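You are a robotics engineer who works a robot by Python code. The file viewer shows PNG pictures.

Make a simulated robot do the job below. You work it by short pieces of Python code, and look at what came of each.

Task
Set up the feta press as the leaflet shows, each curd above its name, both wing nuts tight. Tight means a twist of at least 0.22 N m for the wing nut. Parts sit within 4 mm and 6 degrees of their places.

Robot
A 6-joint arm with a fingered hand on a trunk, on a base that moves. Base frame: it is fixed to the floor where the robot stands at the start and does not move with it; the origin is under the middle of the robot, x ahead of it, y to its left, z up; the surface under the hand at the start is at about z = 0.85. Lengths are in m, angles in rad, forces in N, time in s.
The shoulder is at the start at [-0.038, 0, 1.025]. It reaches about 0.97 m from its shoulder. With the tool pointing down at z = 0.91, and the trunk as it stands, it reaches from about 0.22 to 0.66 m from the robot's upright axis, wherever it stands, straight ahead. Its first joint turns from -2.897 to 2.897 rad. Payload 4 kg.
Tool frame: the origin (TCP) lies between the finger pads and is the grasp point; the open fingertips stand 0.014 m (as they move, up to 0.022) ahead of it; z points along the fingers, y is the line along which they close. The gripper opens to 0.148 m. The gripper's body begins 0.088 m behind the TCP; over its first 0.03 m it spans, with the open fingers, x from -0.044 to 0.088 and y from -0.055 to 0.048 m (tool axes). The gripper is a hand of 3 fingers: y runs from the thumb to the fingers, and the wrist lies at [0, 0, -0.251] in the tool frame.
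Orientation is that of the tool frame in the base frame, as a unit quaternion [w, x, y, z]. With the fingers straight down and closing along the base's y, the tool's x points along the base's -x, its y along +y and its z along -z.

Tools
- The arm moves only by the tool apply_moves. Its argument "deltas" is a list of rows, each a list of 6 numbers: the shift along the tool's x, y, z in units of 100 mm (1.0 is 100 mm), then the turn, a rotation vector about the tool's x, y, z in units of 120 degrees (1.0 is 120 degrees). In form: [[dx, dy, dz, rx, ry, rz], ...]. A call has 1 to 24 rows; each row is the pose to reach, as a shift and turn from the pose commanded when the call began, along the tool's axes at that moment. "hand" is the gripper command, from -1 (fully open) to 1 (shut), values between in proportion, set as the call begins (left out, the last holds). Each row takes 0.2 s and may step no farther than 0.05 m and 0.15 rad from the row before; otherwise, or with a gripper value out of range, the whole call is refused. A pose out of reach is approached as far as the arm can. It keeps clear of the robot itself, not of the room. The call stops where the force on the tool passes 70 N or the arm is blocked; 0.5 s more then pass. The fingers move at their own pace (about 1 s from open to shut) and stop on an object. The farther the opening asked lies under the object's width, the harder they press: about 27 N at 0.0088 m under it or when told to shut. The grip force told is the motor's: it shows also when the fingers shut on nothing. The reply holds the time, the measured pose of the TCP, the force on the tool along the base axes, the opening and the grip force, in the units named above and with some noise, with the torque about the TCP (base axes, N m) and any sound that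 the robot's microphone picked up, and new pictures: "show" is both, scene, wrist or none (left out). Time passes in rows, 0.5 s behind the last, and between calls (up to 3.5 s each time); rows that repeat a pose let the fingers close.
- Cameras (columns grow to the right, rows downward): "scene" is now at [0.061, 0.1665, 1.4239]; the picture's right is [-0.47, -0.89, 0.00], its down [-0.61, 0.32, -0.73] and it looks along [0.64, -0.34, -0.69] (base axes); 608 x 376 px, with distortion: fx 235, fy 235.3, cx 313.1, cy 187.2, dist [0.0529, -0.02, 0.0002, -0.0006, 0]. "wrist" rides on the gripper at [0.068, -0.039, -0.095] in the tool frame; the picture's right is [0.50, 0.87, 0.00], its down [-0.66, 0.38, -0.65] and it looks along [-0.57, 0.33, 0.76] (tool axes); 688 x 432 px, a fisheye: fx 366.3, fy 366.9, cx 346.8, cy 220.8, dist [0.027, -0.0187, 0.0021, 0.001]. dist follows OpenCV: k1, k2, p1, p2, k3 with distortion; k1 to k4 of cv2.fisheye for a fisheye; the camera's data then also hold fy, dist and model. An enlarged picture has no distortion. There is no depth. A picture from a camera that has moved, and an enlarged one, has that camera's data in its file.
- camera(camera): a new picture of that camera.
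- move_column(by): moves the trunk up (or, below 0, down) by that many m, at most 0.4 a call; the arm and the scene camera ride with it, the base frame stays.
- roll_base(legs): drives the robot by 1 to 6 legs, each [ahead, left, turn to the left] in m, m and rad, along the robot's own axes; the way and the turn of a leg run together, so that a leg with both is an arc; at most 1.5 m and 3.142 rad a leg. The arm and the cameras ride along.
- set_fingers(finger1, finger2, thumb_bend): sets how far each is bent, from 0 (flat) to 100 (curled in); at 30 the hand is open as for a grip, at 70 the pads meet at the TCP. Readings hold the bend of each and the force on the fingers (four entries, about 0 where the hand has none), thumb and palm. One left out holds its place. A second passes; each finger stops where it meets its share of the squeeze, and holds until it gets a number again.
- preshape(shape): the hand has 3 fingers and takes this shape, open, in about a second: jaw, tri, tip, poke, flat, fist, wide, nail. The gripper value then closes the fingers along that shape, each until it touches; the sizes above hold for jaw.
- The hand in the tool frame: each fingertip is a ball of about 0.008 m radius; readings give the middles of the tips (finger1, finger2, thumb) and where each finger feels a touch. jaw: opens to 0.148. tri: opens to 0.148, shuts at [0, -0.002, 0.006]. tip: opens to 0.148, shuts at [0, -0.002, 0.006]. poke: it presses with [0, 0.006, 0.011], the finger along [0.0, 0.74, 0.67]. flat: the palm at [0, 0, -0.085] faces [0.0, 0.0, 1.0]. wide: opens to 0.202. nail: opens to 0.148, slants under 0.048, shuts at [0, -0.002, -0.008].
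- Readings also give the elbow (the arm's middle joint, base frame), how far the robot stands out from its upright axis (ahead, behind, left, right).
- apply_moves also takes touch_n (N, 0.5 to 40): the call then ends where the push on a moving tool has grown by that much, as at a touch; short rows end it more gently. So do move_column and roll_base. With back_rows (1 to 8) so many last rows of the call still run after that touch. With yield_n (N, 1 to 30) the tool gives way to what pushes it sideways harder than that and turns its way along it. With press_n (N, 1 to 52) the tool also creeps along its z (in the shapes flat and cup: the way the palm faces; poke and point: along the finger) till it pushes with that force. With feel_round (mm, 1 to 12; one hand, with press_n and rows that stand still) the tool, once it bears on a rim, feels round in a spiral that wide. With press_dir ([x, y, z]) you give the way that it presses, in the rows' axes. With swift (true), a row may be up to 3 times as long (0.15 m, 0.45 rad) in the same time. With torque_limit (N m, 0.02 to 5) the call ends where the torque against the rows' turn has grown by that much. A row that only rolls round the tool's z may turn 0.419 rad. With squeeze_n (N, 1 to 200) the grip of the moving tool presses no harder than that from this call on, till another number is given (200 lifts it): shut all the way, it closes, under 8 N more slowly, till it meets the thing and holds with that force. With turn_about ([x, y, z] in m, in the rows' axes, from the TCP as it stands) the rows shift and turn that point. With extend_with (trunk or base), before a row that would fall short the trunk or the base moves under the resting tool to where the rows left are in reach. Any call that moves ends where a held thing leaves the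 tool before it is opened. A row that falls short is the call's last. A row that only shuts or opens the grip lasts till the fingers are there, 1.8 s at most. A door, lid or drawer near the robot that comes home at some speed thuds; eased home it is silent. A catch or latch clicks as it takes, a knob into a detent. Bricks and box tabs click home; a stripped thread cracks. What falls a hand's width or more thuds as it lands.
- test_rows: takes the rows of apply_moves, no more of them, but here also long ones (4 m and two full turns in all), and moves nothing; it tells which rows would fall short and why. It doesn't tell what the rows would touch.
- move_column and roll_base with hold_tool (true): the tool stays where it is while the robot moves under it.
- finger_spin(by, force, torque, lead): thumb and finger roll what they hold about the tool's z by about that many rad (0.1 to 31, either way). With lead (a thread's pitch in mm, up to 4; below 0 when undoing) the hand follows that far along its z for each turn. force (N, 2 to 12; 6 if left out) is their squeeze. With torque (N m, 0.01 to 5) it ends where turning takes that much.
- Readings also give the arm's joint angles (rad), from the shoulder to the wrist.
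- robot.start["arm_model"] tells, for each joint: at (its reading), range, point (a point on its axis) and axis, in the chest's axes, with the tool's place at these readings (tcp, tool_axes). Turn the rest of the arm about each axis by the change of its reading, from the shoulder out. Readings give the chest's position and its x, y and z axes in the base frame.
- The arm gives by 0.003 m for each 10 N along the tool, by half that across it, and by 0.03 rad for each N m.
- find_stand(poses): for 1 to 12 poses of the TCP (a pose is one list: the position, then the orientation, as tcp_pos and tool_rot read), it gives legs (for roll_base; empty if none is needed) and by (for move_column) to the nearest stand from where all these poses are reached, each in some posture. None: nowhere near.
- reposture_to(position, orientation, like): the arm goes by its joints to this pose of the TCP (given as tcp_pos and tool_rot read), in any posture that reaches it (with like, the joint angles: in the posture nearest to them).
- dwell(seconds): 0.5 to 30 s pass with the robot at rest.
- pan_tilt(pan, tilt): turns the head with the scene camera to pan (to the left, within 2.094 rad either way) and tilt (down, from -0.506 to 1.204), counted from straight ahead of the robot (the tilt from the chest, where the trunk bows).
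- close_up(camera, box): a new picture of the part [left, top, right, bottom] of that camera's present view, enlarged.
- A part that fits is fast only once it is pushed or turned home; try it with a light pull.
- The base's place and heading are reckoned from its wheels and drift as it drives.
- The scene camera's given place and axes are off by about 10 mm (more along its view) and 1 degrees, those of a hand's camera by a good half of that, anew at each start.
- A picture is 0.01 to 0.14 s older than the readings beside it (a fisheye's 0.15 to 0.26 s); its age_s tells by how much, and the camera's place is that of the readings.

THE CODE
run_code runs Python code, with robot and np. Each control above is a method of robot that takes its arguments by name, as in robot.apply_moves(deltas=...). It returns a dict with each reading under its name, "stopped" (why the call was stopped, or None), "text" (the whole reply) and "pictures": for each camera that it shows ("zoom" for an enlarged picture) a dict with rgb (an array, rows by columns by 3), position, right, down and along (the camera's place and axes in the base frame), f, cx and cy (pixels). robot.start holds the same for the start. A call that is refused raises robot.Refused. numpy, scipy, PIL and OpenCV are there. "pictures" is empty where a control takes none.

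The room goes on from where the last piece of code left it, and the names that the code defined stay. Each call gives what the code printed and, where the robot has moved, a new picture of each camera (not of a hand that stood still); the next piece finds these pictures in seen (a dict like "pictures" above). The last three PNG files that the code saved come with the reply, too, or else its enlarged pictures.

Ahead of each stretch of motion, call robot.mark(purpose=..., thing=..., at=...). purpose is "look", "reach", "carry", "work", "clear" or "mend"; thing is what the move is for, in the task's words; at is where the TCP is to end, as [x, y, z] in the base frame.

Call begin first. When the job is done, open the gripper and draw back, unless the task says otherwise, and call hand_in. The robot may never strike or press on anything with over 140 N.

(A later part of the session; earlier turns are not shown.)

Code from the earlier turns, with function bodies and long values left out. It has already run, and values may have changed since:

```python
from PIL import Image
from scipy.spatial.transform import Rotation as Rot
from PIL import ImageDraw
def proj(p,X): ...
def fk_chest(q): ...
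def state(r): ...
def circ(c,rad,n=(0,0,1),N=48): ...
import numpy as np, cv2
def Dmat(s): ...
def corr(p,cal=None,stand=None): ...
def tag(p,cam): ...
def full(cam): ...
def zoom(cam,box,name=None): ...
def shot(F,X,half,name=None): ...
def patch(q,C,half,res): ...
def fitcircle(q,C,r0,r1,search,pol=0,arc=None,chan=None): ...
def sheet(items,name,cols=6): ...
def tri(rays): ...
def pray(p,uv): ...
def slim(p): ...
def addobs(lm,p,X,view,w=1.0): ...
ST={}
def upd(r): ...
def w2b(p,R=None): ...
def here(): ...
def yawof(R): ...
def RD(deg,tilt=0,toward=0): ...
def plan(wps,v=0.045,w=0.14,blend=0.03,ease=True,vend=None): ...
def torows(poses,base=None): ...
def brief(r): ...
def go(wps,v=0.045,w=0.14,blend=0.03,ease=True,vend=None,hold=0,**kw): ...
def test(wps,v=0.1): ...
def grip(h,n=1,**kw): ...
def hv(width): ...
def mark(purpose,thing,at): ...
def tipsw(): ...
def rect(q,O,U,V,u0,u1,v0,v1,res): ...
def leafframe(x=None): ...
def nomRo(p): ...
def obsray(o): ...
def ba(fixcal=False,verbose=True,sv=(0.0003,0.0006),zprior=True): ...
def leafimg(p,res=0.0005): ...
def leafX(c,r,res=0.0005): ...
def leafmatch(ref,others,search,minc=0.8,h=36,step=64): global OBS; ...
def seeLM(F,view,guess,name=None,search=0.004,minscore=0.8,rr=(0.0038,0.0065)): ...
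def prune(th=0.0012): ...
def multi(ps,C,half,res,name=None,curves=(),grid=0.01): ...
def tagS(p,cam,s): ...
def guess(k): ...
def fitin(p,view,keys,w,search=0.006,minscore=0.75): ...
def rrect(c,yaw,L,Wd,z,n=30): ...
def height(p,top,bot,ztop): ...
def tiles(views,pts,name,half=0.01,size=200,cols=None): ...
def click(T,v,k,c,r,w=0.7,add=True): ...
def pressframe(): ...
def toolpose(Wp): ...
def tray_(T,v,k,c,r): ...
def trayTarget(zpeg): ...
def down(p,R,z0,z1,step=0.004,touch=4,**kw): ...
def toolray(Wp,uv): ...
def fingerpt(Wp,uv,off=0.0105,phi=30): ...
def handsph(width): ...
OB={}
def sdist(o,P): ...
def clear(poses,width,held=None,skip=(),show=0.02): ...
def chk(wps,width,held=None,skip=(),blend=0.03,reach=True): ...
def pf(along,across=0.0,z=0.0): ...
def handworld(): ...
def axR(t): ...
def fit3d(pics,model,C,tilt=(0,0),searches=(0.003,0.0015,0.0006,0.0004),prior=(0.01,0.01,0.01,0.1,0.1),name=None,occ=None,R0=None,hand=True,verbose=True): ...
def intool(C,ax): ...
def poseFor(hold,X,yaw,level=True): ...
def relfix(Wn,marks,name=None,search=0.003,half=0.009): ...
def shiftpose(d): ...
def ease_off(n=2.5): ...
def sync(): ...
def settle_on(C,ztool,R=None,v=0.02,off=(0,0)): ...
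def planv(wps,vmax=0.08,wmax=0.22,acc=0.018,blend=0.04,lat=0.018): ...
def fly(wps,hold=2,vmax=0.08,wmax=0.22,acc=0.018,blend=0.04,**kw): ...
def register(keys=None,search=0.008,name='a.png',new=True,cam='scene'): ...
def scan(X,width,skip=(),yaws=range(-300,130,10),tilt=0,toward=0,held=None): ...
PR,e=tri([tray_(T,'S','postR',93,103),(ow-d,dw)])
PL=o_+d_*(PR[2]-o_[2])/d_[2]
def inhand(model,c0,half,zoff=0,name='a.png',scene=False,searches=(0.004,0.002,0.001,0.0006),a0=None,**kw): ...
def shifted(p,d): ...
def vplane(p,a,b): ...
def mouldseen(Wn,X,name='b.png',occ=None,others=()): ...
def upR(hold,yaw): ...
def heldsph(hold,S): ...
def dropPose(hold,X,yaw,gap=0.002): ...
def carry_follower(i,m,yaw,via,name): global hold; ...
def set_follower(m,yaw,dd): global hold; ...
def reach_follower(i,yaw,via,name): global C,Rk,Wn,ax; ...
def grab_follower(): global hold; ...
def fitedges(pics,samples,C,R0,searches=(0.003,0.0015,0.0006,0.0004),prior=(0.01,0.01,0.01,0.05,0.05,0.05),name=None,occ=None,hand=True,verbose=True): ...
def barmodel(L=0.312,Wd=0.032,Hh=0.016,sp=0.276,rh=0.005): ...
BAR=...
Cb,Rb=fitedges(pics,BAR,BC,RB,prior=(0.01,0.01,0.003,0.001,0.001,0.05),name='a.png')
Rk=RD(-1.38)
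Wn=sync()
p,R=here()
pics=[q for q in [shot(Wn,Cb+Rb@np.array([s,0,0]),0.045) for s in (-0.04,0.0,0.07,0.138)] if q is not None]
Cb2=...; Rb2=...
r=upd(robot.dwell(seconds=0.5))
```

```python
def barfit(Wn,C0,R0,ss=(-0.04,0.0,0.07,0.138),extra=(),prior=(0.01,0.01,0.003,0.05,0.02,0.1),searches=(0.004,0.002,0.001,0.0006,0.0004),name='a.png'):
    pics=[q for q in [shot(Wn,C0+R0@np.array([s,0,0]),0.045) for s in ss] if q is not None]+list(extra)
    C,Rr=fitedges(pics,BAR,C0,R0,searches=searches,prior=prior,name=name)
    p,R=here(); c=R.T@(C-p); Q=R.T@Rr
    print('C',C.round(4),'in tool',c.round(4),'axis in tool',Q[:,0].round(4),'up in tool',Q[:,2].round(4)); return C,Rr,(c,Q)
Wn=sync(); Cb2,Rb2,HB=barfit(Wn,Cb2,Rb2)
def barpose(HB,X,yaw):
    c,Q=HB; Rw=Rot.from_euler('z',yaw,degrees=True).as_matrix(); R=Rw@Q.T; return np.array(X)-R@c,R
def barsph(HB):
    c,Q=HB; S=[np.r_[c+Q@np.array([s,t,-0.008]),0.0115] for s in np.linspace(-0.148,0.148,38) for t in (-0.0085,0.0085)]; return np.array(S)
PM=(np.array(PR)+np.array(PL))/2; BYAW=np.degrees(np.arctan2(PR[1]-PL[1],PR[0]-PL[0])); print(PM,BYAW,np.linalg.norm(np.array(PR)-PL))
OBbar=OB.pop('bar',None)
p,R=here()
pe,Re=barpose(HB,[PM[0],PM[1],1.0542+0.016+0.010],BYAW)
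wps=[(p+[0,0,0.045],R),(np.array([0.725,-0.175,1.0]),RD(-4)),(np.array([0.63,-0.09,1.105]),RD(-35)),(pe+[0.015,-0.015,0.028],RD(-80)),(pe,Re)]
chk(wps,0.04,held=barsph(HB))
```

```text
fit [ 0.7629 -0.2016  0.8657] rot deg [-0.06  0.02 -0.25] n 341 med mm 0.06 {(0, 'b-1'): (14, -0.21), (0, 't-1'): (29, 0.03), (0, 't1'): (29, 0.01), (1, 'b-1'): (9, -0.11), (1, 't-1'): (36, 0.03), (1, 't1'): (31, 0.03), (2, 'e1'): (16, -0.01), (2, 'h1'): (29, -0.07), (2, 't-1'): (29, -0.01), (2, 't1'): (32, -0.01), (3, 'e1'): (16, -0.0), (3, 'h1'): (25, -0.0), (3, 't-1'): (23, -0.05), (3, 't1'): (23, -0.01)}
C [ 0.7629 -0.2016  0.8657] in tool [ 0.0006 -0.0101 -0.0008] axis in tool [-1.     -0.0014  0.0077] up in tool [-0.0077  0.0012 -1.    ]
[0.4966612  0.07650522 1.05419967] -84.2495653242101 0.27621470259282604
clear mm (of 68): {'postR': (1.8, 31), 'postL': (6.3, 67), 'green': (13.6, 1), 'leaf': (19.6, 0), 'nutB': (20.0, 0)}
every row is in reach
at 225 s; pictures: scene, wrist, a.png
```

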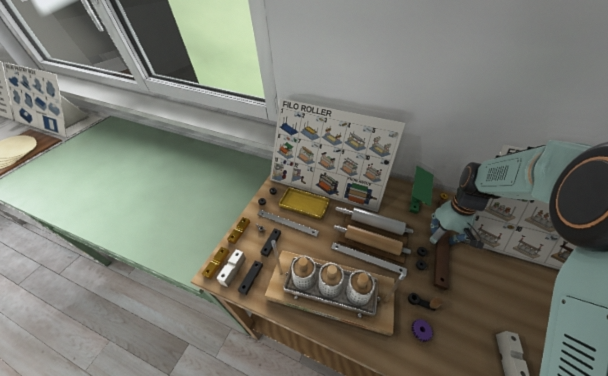

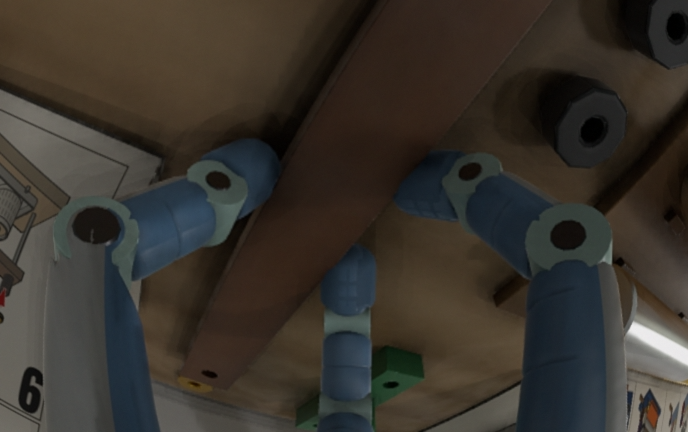

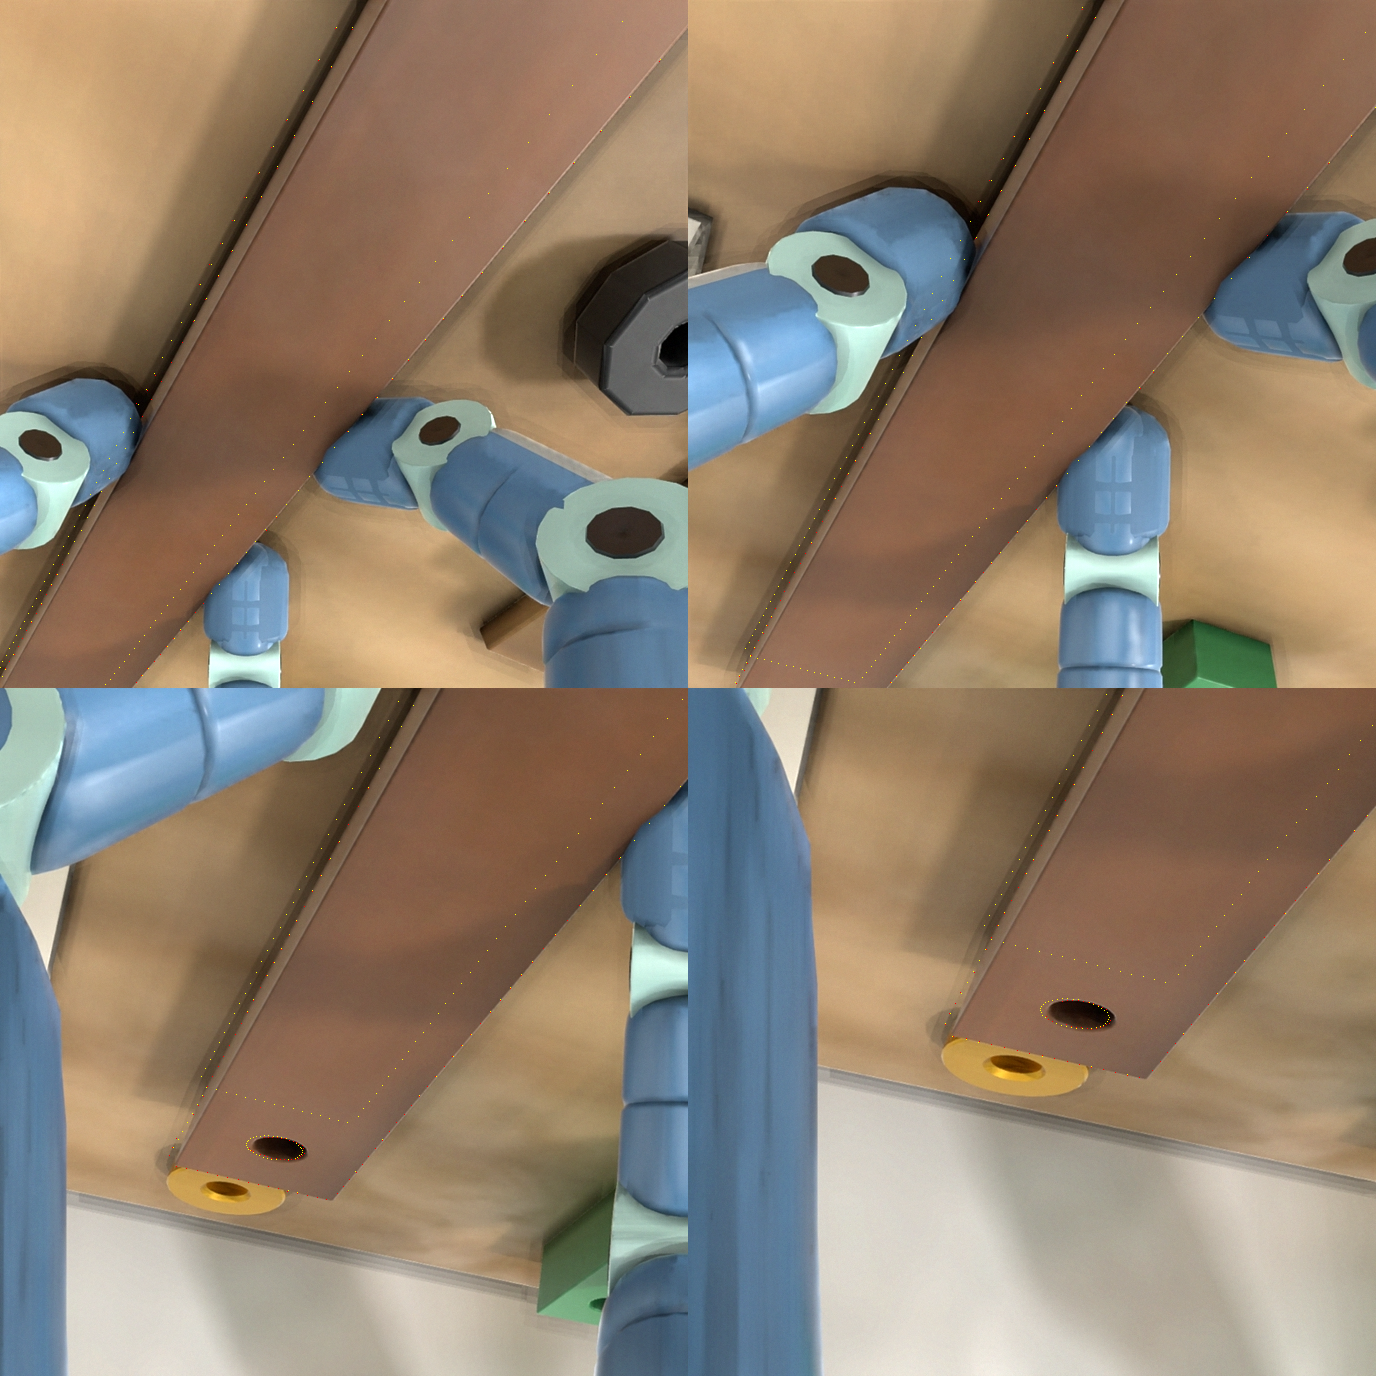

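```python
nb=np.array([np.cos(np.radians(BYAW+90)),np.sin(np.radians(BYAW+90)),0]); print(nb)
pe,Re=barpose(HB,PM+nb*0.024+[0,0,0.016+0.010],BYAW)
wps=[(p+[0,0,0.05],R),(np.array([0.745,-0.182,1.03]),RD(-2)),(np.array([0.67,-0.11,1.125]),RD(-25)),(pe+[0.03,-0.03,0.03],RD(-74)),(pe,Re)]
chk(wps,0.04,held=barsph(HB))
S0=full('scene')
ZP0={k:shot(S0,X,0.03) for k,X in (('R',np.array(PR)),('L',np.array(PL)))}
multi([ZP0['R']],np.array(PR),0.015,0.00006,'a.png'); multi([ZP0['L']],np.array(PL),0.015,0.00006,'b.png')
```

```text
[0.99496776 0.10019561 0.        ]
clear mm (of 73): {'postR': (9.3, 72), 'postL': (9.3, 72), 'green': (13.6, 2), 'leaf': (19.6, 0), 'nutB': (20.0, 0)}
every row is in reach
at 225 s; pictures: scene, wrist, a.png, b.png
```

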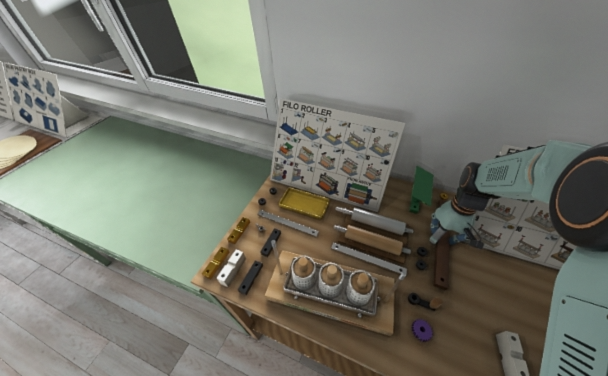

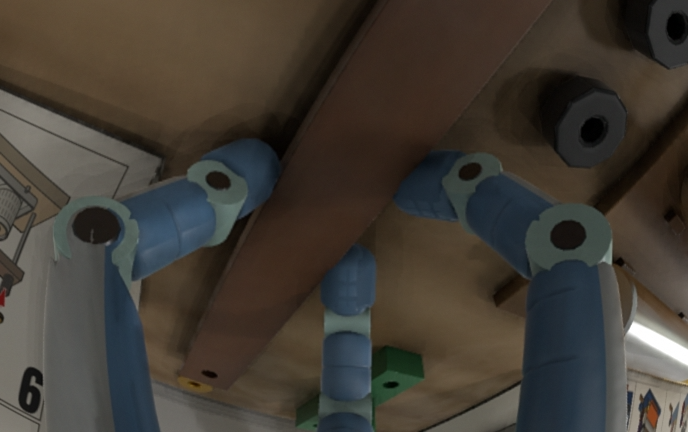

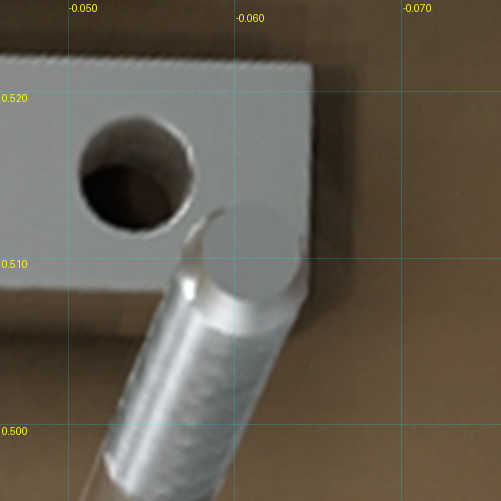

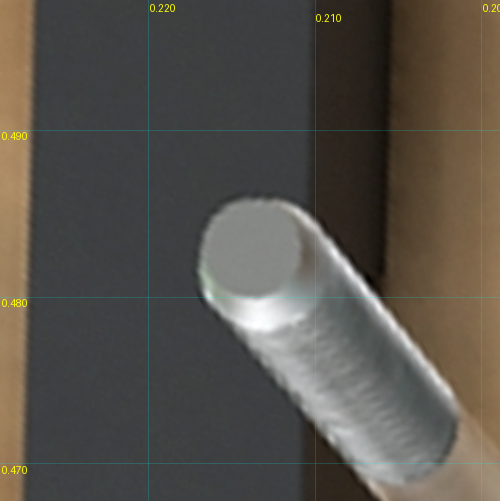

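```python
mark('carry','bar',barpose(HB,[PM[0],PM[1],0.9995],BYAW)[0])
r=fly(wps,hold=2,vmax=0.05,wmax=0.14,acc=0.012)
print(r['fingertips'],r['finger forces'],r.get('touch'))
```

```text
rows 20 k 1 t229.1 p[0.5315 0.0787 1.0815] yaw-84.0 tilt0.2 F[0.1, -0.3, -1.3] M[0.01, 0.0, 0.0] w0.0377 ff14.8 [7.8, 10.0, 0.0, 0.0, 17.7, 0.0] stop=None mean force: [-0.13, -0.28, -1.44] touch: [[0.0102, 0.0053, 0.0035], [-0.008, 0.0057, 0.0046], [0.0004, -0.0271, 0.0054]] joints allow a turn about the tool's z of: [2.269, -3.665]
[[0.0092, 0.0117, 0.0013], [-0.0077, 0.0106, 0.0024], [0.0004, -0.0312, 0.0056]] [7.8, 10.0, 0.0, 0.0, 17.7, 0.0] [[0.0102, 0.0053, 0.0035], [-0.008, 0.0057, 0.0046], [0.0004, -0.0271, 0.0054]]
at 229 s; pictures: scene, wrist
```

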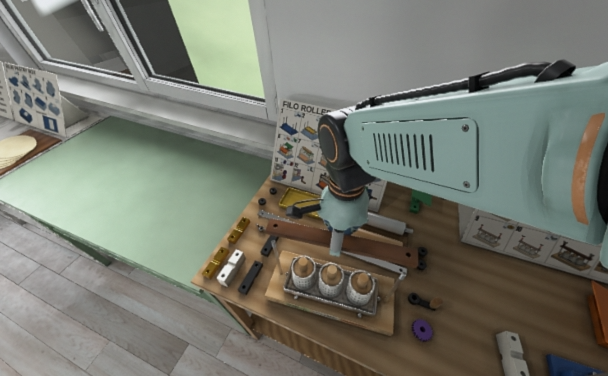

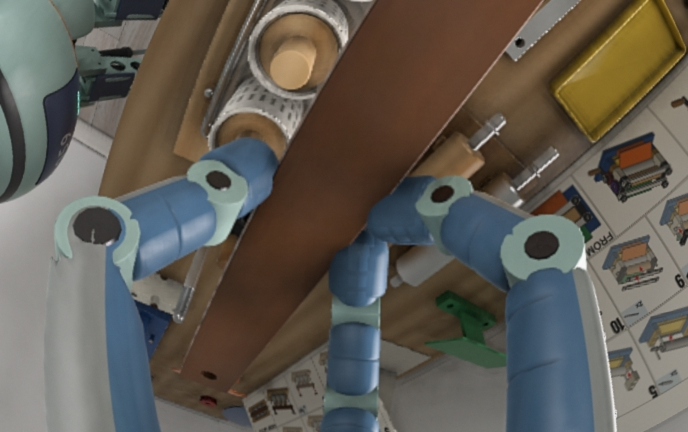

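```python
Wn=sync(); Sn=full('scene'); p,R=here()
C0=p+R@HB[0]; R0=R@HB[1]
ex=[shot(Sn,C0+R0@np.array([s,0,0]),0.04) for s in (-0.125,0.125)]
print('wrist only'); Cw,Rw,Hw=barfit(Wn,C0,R0,name=None)
print('both'); Cc,Rc,Hc=barfit(Wn,C0,R0,ss=(0.0,0.138),extra=ex,name='a.png')
print('scene only'); Cs,Rs=fitedges(ex,BAR,C0,R0,prior=(0.01,0.01,0.003,0.05,0.02,0.1))
for C_,R_ in ((Cw,Rw),(Cc,Rc),(Cs,Rs)):
    print([(C_+R_@np.array([s,0,0])).round(4).tolist() for s in (0.138,-0.138)])
T=tiles({'s':(Sn,True),'w':(Wn,True)},{'R':np.array(PR),'L':np.array(PL)},'b.png',half=0.008,size=320)
```

```text
wrist only
fit [0.5213 0.0711 1.0787] rot deg [-0.06 -0.57  0.49] n 353 med mm 0.05 {(0, 'b-1'): (14, 0.07), (0, 't-1'): (31, -0.02), (0, 't1'): (27, 0.08), (1, 'b-1'): (8, 0.11), (1, 't-1'): (36, 0.01), (1, 't1'): (32, 0.01), (2, 'e1'): (7, 0.03), (2, 'h1'): (39, -0.0), (2, 't-1'): (32, -0.02), (2, 't1'): (31, 0.03), (3, 'e1'): (7, -0.01), (3, 'h1'): (39, 0.02), (3, 't-1'): (26, 0.04), (3, 't1'): (24, -0.09)}
C [0.5213 0.0711 1.0787] in tool [-0.008  -0.0095  0.0022] axis in tool [-1.      0.0071  0.0056] up in tool [-0.0057 -0.0086 -0.9999]
both
fit [0.5207 0.0789 1.0809] rot deg [-0.51  0.18  0.03] n 307 med mm 0.19 {(0, 'b-1'): (10, 0.31), (0, 't-1'): (35, -0.1), (0, 't1'): (11, 0.13), (1, 'e1'): (8, 0.02), (1, 'h1'): (36, -0.11), (1, 't-1'): (24, 0.07), (1, 't1'): (16, 0.08), (2, 'e-1'): (13, 0.31), (2, 'h-1'): (40, -0.02), (2, 't-1'): (27, 0.19), (2, 't1'): (6, 0.36), (3, 'b-1'): (5, -0.13), (3, 'e1'): (16, -0.05), (3, 'h1'): (37, -0.11), (3, 't-1'): (9, 0.42), (3, 't1'): (14, -0.51)}
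C [0.5207 0.0789 1.0809] in tool [-0.0001 -0.0093 -0.0001] axis in tool [-1.     -0.0008 -0.0008] up in tool [ 0.0008  0.0052 -1.    ]
scene only
fit [0.5211 0.0801 1.0812] rot deg [-1.91 -0.4  -0.53] n 210 med mm 0.11 {(0, 'b-1'): (8, 0.5), (0, 'e-1'): (16, 0.03), (0, 'h-1'): (40, 0.0), (0, 't-1'): (27, 0.07), (0, 't1'): (6, 0.01), (1, 'b-1'): (7, -0.06), (1, 'e1'): (16, 0.06), (1, 'h1'): (40, -0.02), (1, 't-1'): (24, -0.11), (1, 't1'): (26, 0.37)}
[[0.5366, -0.0661, 1.0788], [0.506, 0.2082, 1.0786]]
[[0.5349, -0.0583, 1.0818], [0.5065, 0.2162, 1.0799]]
[[0.534, -0.0572, 1.0856], [0.5083, 0.2175, 1.0768]]
at 229 s; pictures: a.png, b.png
```

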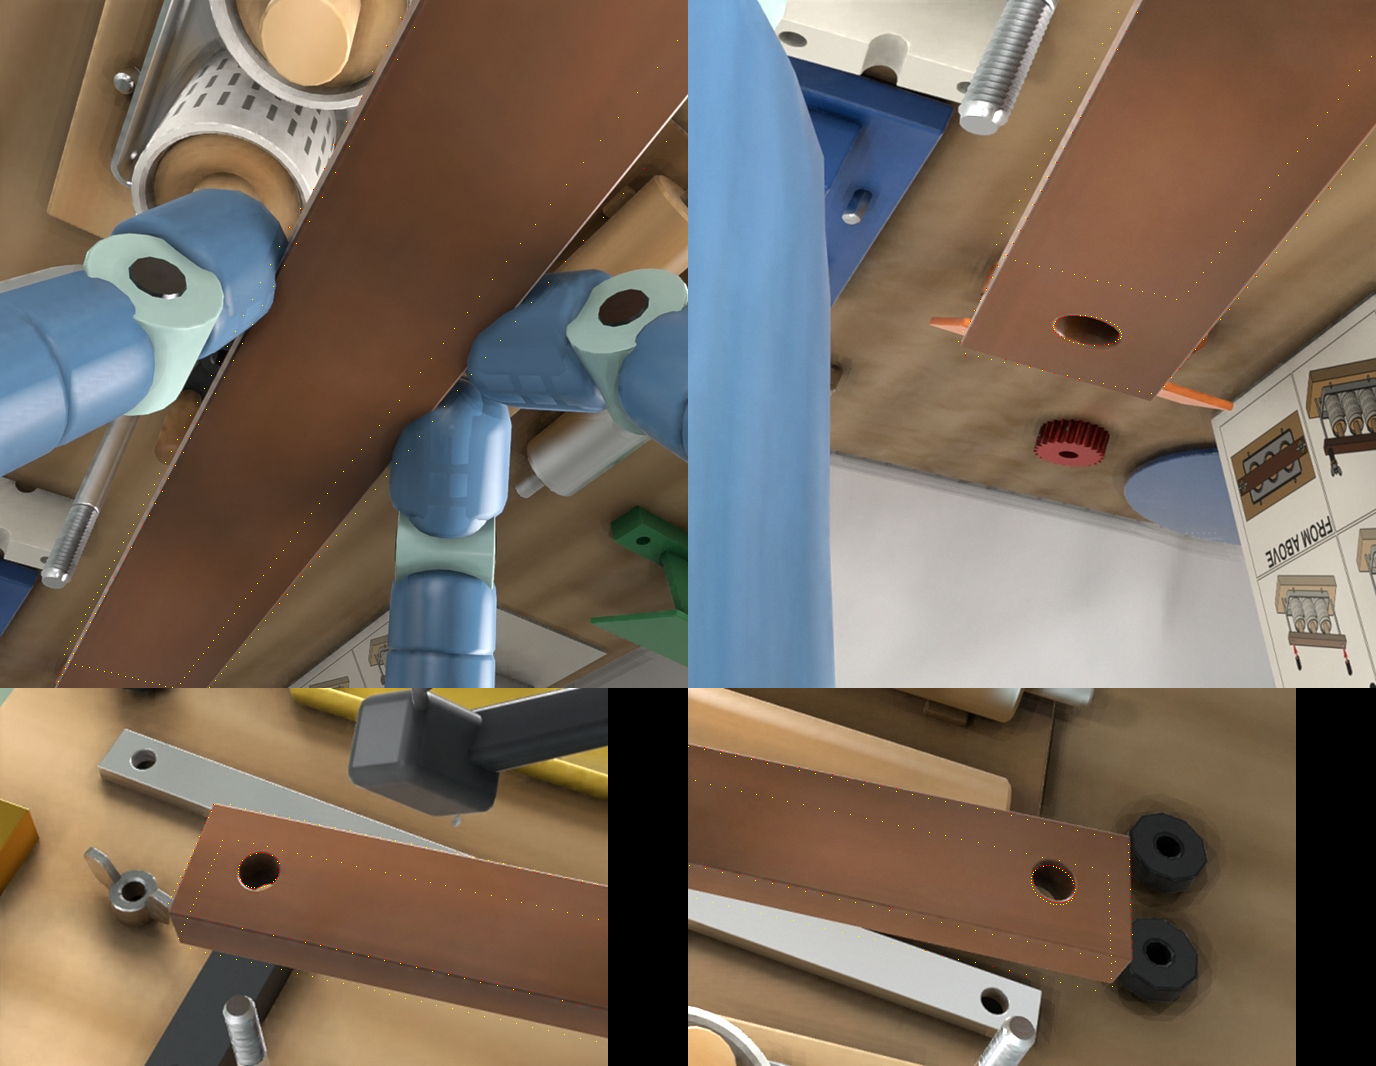

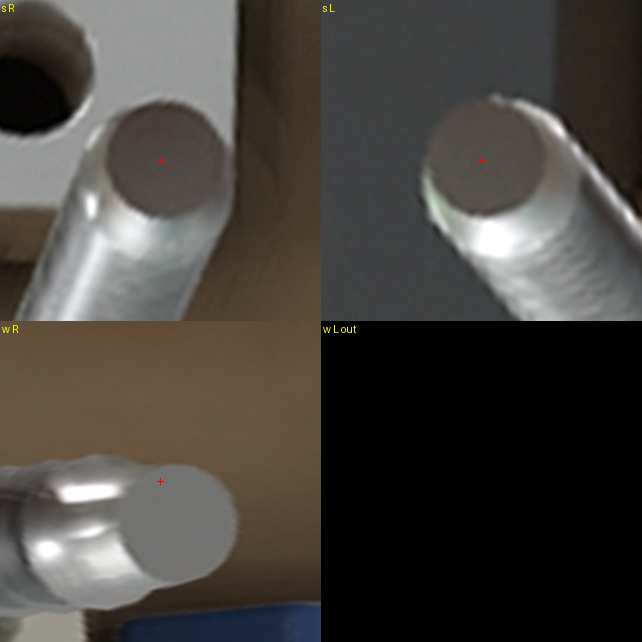

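```python
def circ_at(F,X,r0,r1,search=0.004,pol=1,half=0.014):
    q=corr(shot(F,np.array(X),half)); f=fitcircle(q,np.array(X),r0,r1,search,pol=pol); return q,f
it=[];M_={}
for nm,F,X,r0,r1,pol in [('sHR',Sn,[0.5349,-0.0583,1.0812],0.004,0.006,1),('sHL',Sn,[0.5075,0.216,1.0805],0.004,0.006,1),('wHR',Wn,[0.5349,-0.0583,1.0812],0.004,0.006,1),
    ('sPR',Sn,PR,0.0027,0.0032,0),('sPL',Sn,PL,0.0027,0.0032,0),('wPR',Wn,np.array(PR)+[-0.0021,-0.0008,0],0.0027,0.0032,0)]:
    q,f=circ_at(F,X,r0,r1,search=0.003 if pol else 0.0008,pol=pol); M_[nm]=(q['position'],f['X']); print(nm,f['X'].round(4),{k:(round(float(v),5)) for k,v in f.items() if np.ndim(v)==0 and k!='img' and not isinstance(v,Image.Image)},q['position'].round(3)); it.append((nm,f['img']))
sheet(it,'a.png',3)
```

```text
sHR [ 0.5368 -0.0584  1.0812] {'r': 0.00509, 'score': 0.95143} [0.273 0.04  1.516]
sHL [0.5062 0.2158 1.0805] {'r': 0.00511, 'score': 0.88784} [0.273 0.04  1.516]
wHR [ 0.5355 -0.06    1.0812] {'r': 0.00468, 'score': 0.79137} [0.486 0.142 1.166]
sPR [ 0.5105 -0.0611  1.0542] {'r': 0.00295, 'score': 0.73828} [0.273 0.04  1.516]
sPL [0.4829 0.2137 1.0542] {'r': 0.00296, 'score': 0.56278} [0.273 0.04  1.516]
wPR [ 0.5084 -0.0618  1.0542] {'r': 0.00297, 'score': 0.6463} [0.486 0.142 1.166]
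at 229 s; pictures: a.png
```

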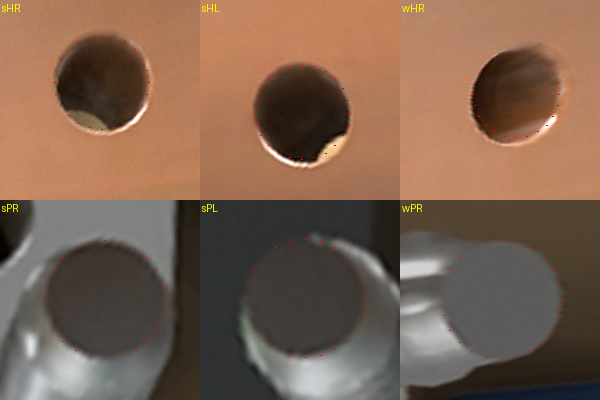

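```python
def holes_to_pose(HR,HL):
    C=(HR+HL)/2; a=(HR-HL); a/=np.linalg.norm(a); b=np.cross([0,0,1.],a); b/=np.linalg.norm(b); return C,np.c_[a,b,np.cross(a,b)]
HR=np.array([0.5366,-0.0583,1.0815]); HL=np.array([0.5060,0.2157,1.0809])
Cc,Rc=holes_to_pose(HR,HL); p,R=here(); HB=(R.T@(Cc-p),R.T@Rc); print(HB[0].round(4),HB[1].round(4))
PR=np.array([0.5105,-0.0611,1.0542]); PL=np.array([0.4829,0.2137,1.0542]); PM=(PR+PL)/2; BYAW=np.degrees(np.arctan2(PR[1]-PL[1],PR[0]-PL[0]))
pe,Re=barpose(HB,PM+[0,0,0.016+0.004],BYAW); print(pe,yawof(Re))
r=go([(p+(pe-p)*[0.6,0.6,0.2],Re),(pe,Re)],v=0.012,hold=2,blend=0.005)
```

```text
[-0.0004 -0.0088 -0.0004] [[-1.      0.0071 -0.0039]
 [ 0.0071  1.      0.001 ]
 [ 0.0039  0.0009 -1.    ]]
[0.50537956 0.07752082 1.07385203] -84.67383860137352
t230.6 p[0.5076 0.0762 1.0744] yaw-84.5 tilt0.3 F[-0.7, -0.1, -1.2] M[-0.01, -0.01, 0.01] w0.0378 ff14.7 [7.9, 10.1, 0.0, 0.0, 18.0, 0.1] stop=None mean force: [-0.05, 0.17, -1.21] touch: [[0.0097, 0.0052, 0.0045], [-0.0093, 0.0049, 0.0039], [-0.0004, -0.0267, 0.006]] joints allow a turn about the tool's z of: [2.269, -3.665]
at 231 s; pictures: scene, wrist
```

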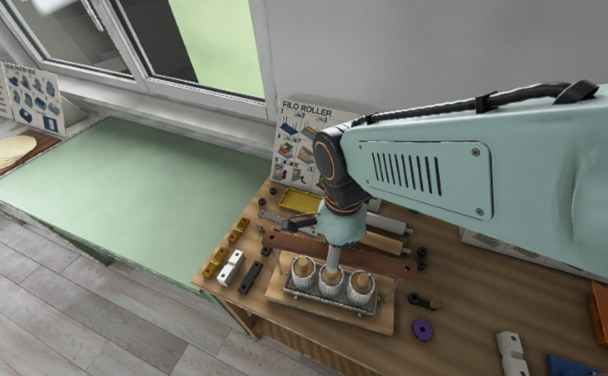

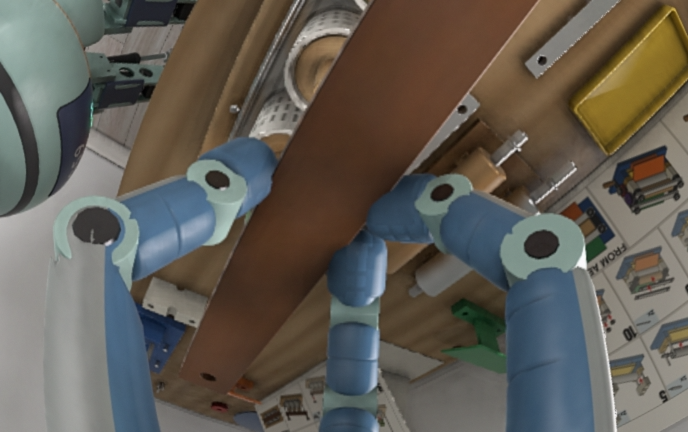

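```python
Wn=sync(); Sn=full('scene'); p,R=here(); C0=p+R@HB[0]; R0=R@HB[1]; print(C0.round(4))
it=[]
for nm,F,X in [('sHR',Sn,C0+R0@[0.138,0,0]),('sHL',Sn,C0+R0@[-0.138,0,0]),('wHR',Wn,C0+R0@[0.138,0,0])]:
    X=np.array([X[0],X[1],1.0742]); q,f=circ_at(F,X,0.0047,0.0054,search=0.003,pol=1); print(nm,f['X'].round(4),round(f['r'],5),round(f['score'],2),((f['X']-(PR if nm[2]=='R' else PL))*1e3).round(1)); it.append((nm,f['img']))
sheet(it,'a.png',3)
ims=[]
for F,X in ((Sn,PR),(Sn,PL),(Wn,PR)):
    q=corr(shot(F,X+[0,0,0.0],0.035)); I=Image.fromarray(q['rgb']); D=ImageDraw.Draw(I)
    for z in (1.0742,1.0582,1.0542,1.04,1.029):
        for c in circ(np.array([X[0],X[1],z]),0.004 if z<1.055 else 0.0051,N=40): D.point(tuple(proj(q,c)),fill=(0,255,0))
    ims.append(I)
W=Image.new('RGB',(ims[0].width*2+0,max(ims[0].height*2,ims[2].height)+ims[2].height*0)); 
W=Image.new('RGB',(ims[0].width+ims[2].width,max(ims[0].height+ims[1].height,ims[2].height))); W.paste(ims[0],(0,0)); W.paste(ims[1],(0,ims[0].height)); W.paste(ims[2],(ims[0].width,0)); W.save('b.png')
```

```text
[0.4972 0.076  1.0745]
sHR [ 0.5111 -0.0615  1.0742] 0.0049 0.74 [ 0.6 -0.4 20. ]
sHL [0.4812 0.2128 1.0742] 0.00513 0.95 [-1.7 -0.9 20. ]
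wHR [ 0.511  -0.0645  1.0742] 0.00453 0.31 [ 0.5 -3.4 20. ]
Traceback (most recent call last):
  File "code127", line 10, in <module>
    for c in circ(np.array([X[0],X[1],z]),0.004 if z<1.055 else 0.0051,N=40): D.point(tuple(proj(q,c)),fill=(0,255,0))
                                                                              ~~~~~~~^^^^^^^^^^^^^^^^^^^^^^^^^^^^^^^^^
ValueError: wrong number of coordinates
at 231 s; pictures: a.png
```

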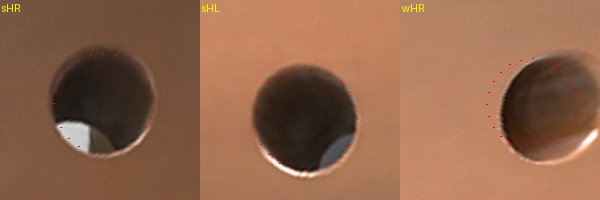

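```python
def ovl(F,X,half,rings,col=(0,255,0)):
    q=corr(shot(F,np.array(X),half)); I=Image.fromarray(q['rgb']); D=ImageDraw.Draw(I)
    for C,r_ in rings:
        for c in circ(np.array(C),r_,N=48):
            u=np.ravel(proj(q,c)); D.point((float(u[0]),float(u[1])),fill=col)
    return I
def montage(ims,name,cols=2):
    w=max(i.width for i in ims); rows=[ims[i:i+cols] for i in range(0,len(ims),cols)]; H=sum(max(i.height for i in r_) for r_ in rows)
    W=Image.new('RGB',(w*cols,H)); y=0
    for r_ in rows:
        for j,i in enumerate(r_): W.paste(i,(j*w,y))
        y+=max(i.height for i in r_)
    W.save(name)
rg=lambda X:[([X[0],X[1],z],0.004 if z<1.055 else 0.0051) for z in (1.0742,1.0582,1.0527,1.029,1.01)]
montage([ovl(Sn,PR,0.035,rg(PR)),ovl(Sn,PL,0.035,rg(PL)),ovl(Wn,PR,0.05,rg(PR)),ovl(Wn,PR+[0,0,0.02],0.02,rg(PR))],'b.png')
```

```text
at 231 s; pictures: b.png
```

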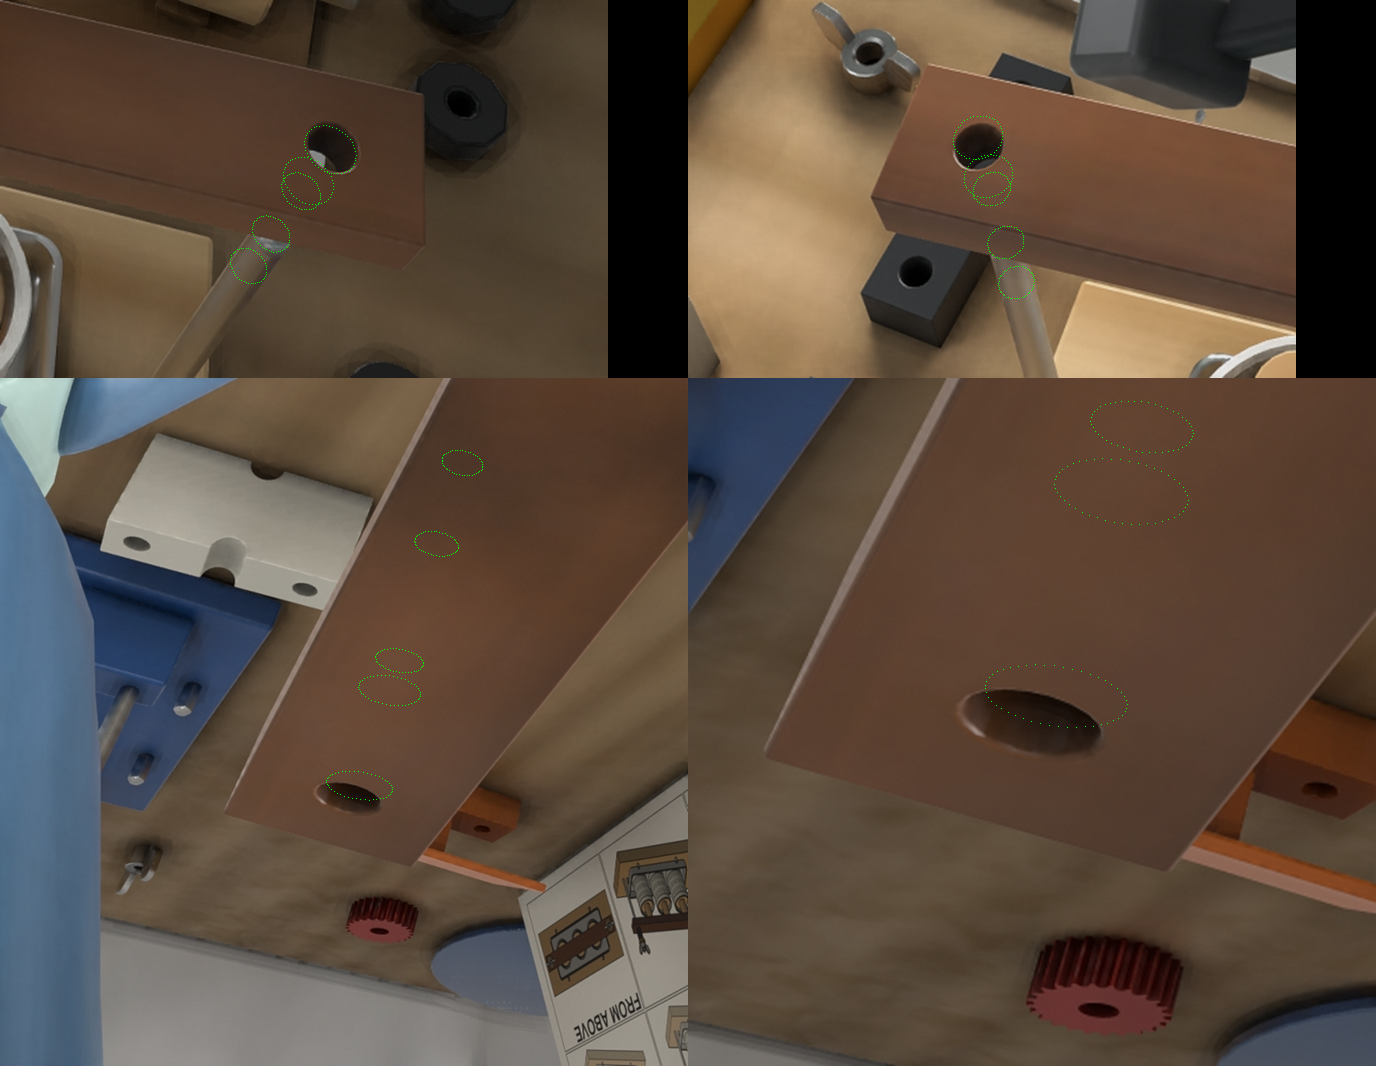

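```python
p,R=here()
Rn=Rot.from_euler('z',-0.2,degrees=True).as_matrix()@R
pn=p+[0.0005,0.0003,0]
r=down(pn,Rn,p[2]-0.001,p[2]-0.018,step=0.003,touch=3)
```

```text
t232.8 p[0.5076 0.0758 1.0585] yaw-85.0 tilt0.4 F[0.7, -0.1, 0.8] M[0.02, 0.04, -0.04] w0.0377 ff15.2 [7.3, 7.6, 0.0, 0.0, 15.4, 0.0] stop=stopped in row 7: the force on the tool changed by as much as was asked; the commanded pose now lies on the row's line, as far along as the tool got touch: [[0.0083, 0.0062, 0.0038], [-0.0077, 0.0053, 0.0045], [0.0, -0.026, 0.0045]] joints allow a turn about the tool's z of: [2.269, -3.665] stopped in row 7: the force on the tool changed by as much as was asked; the commanded pose now lies on the row's line, as far along as the tool got
at 233 s; pictures: scene, wrist
```

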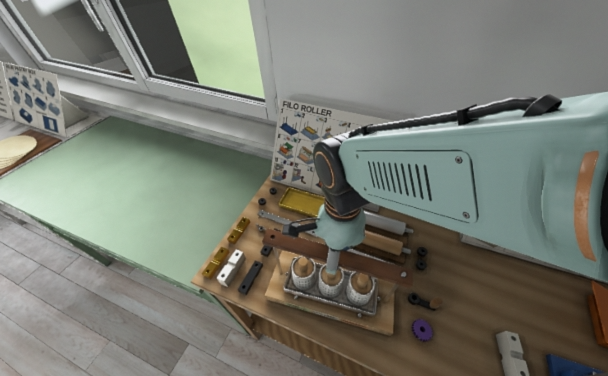

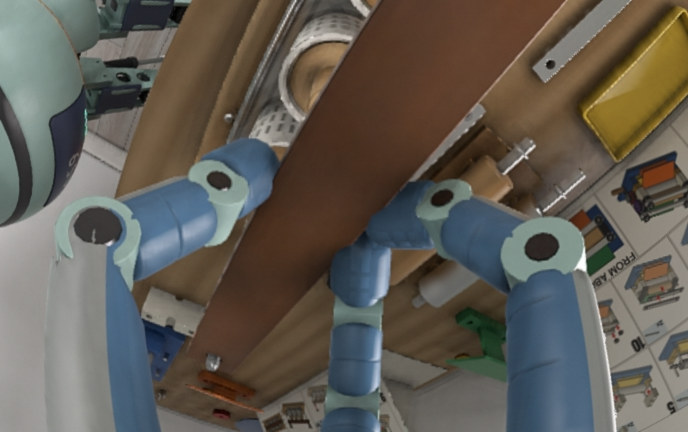

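```python
Wn=sync(); Sn=full('scene'); p,R=here(); print(p.round(4),yawof(R))
montage([ovl(Sn,PR,0.035,rg(PR)),ovl(Sn,PL,0.035,rg(PL)),ovl(Wn,PR,0.05,rg(PR)),ovl(Sn,PL+[0,0,0.014],0.012,rg(PL))],'b.png')
it=[]
for nm,F,X in [('sHL',Sn,[0.481,0.213,1.0702])]:
    q,f=circ_at(F,X,0.0047,0.0054,search=0.005,pol=1); print(nm,f['X'].round(4),round(f['r'],5),round(f['score'],2),((f['X']-(PR if nm[2]=='R' else PL))*1e3).round(1)); it.append((nm,f['img']))
sheet(it,'a.png',3)
```

```text
[0.5078 0.0775 1.0575] -84.95447184877392
sHL [0.4848 0.213  1.0702] 0.00531 0.94 [ 1.9 -0.7 16. ]
at 233 s; pictures: b.png, a.png
```

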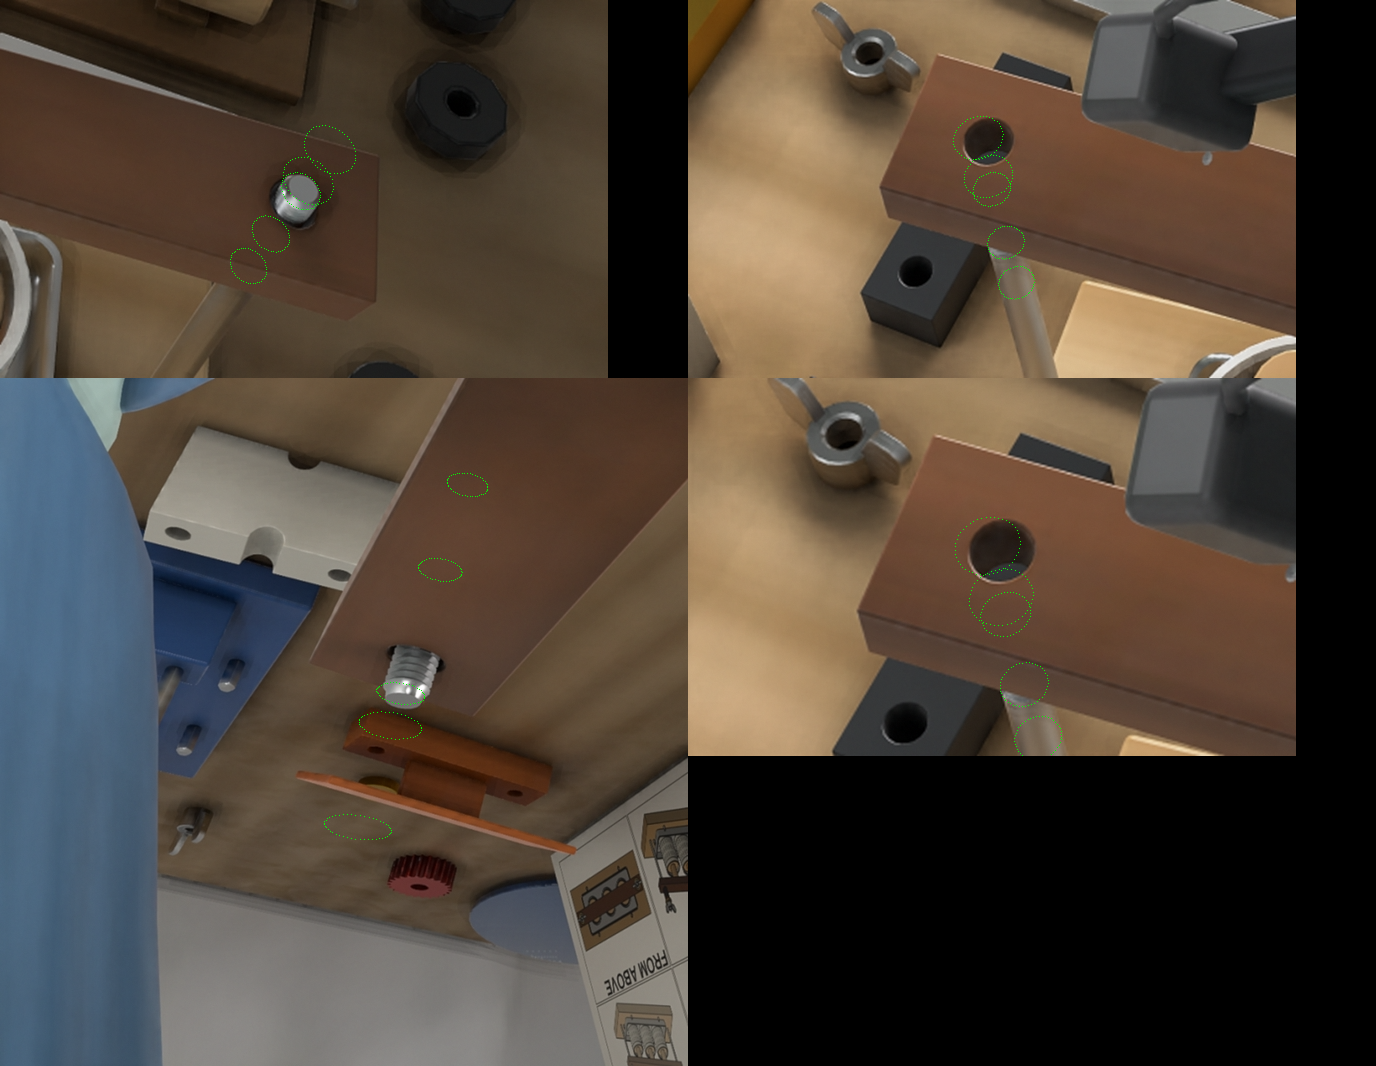

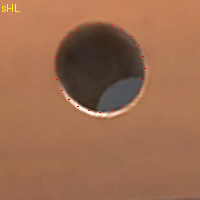

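```python
HR=np.array([0.5105,-0.0611,1.046]); HL=np.array([0.4848,0.213,1.0702])
Cc,Rc=holes_to_pose(HR,HL)
ex=[shot(Sn,Cc+Rc@np.array([s,0,0]),0.035) for s in (-0.125,0.125,-0.06,0.07)]
wx=[shot(Wn,Cc+Rc@np.array([s,0,0]),0.045) for s in (-0.04,0.13)]
for Wd in (0.033,0.032):
    B_=barmodel(Wd=Wd,rh=0.0051)
    C1,R1=fitedges(ex,B_,Cc,Rc,prior=(0.01,0.01,0.003,0.1,0.03,0.1))
    print([(C1+R1@np.array([s,0,0])).round(4).tolist() for s in (0.138,-0.138)],R1[:,2].round(3))
    C2,R2=fitedges(ex[:2]+wx,B_,Cc,Rc,prior=(0.01,0.01,0.003,0.1,0.03,0.1),name='a.png')
    print([(C2+R2@np.array([s,0,0])).round(4).tolist() for s in (0.138,-0.138)],R2[:,2].round(3))
```

```text
fit [0.498  0.0769 1.0584] rot deg [-0.94 -5.7  -0.99] n 326 med mm 0.05 {(0, 'b-1'): (24, -0.01), (0, 'e-1'): (15, 0.09), (0, 'h-1'): (40, 0.05), (0, 't-1'): (25, -0.01), (1, 'b-1'): (22, -0.01), (1, 'e1'): (15, 0.21), (1, 'h1'): (32, -0.12), (1, 't-1'): (23, -0.06), (1, 't1'): (7, -0.07), (2, 'b-1'): (26, 0.04), (2, 't-1'): (25, 0.02), (3, 'b-1'): (31, 0.05), (3, 'h1'): (7, -0.08), (3, 't-1'): (30, -0.01), (3, 't1'): (4, 0.05)}
[[0.5095, -0.0603, 1.0498], [0.4865, 0.2142, 1.067]] [-0.092 -0.07   0.993]
fit [0.4985 0.0763 1.0562] rot deg [ 0.21 -0.6   0.1 ] n 339 med mm 0.08 {(0, 'b-1'): (10, 0.07), (0, 'e-1'): (16, -0.01), (0, 'h-1'): (39, -0.01), (0, 't-1'): (25, -0.01), (0, 't1'): (8, 0.26), (1, 'b-1'): (5, 0.18), (1, 'e1'): (2, -0.2), (1, 'h1'): (31, -0.1), (1, 't-1'): (23, -0.03), (1, 't1'): (24, -0.01), (2, 'b-1'): (13, 0.04), (2, 't-1'): (40, -0.0), (2, 't1'): (37, 0.13), (3, 'e1'): (4, -0.16), (3, 'h1'): (13, 0.13), (3, 't-1'): (25, 0.06), (3, 't1'): (24, -0.03)}
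[[0.5117, -0.0605, 1.0438], [0.4853, 0.2131, 1.0687]] [-0.002 -0.091  0.996]
fit [0.4977 0.0759 1.0581] rot deg [ 0.34 -5.56 -0.48] n 368 med mm 0.06 {(0, 'b-1'): (23, -0.03), (0, 'e-1'): (15, 0.05), (0, 'h-1'): (40, -0.03), (0, 't-1'): (25, -0.05), (0, 't1'): (3, 0.02), (1, 'b-1'): (22, -0.01), (1, 'e1'): (15, -0.1), (1, 'h1'): (28, 0.0), (1, 't-1'): (23, -0.05), (1, 't1'): (24, 0.33), (2, 'b-1'): (26, 0.04), (2, 't-1'): (26, -0.01), (2, 't1'): (1, -0.01), (3, 'b-1'): (31, 0.06), (3, 'h1'): (7, 0.0), (3, 't-1'): (31, 0.01), (3, 't1'): (28, 0.33)}
[[0.5105, -0.061, 1.0464], [0.4849, 0.2128, 1.0697]] [-0.089 -0.093  0.992]
fit [0.4977 0.0759 1.0584] rot deg [ 0.06 -0.62  0.07] n 380 med mm 0.09 {(0, 'b-1'): (14, 0.03), (0, 'e-1'): (15, 0.31), (0, 'h-1'): (40, -0.01), (0, 't-1'): (25, 0.01), (0, 't1'): (8, 0.12), (1, 'b-1'): (14, 0.34), (1, 'e1'): (15, -0.18), (1, 'h1'): (29, 0.0), (1, 't-1'): (14, -0.1), (1, 't1'): (24, -0.03), (2, 'b-1'): (11, 0.15), (2, 't-1'): (38, -0.02), (2, 't1'): (36, 0.11), (3, 'e1'): (7, 0.01), (3, 'h1'): (39, -0.01), (3, 't-1'): (26, 0.05), (3, 't1'): (25, -0.01)}
[[0.5109, -0.061, 1.0463], [0.4846, 0.2127, 1.0705]] [-0.002 -0.088  0.996]
at 233 s; pictures: a.png
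```

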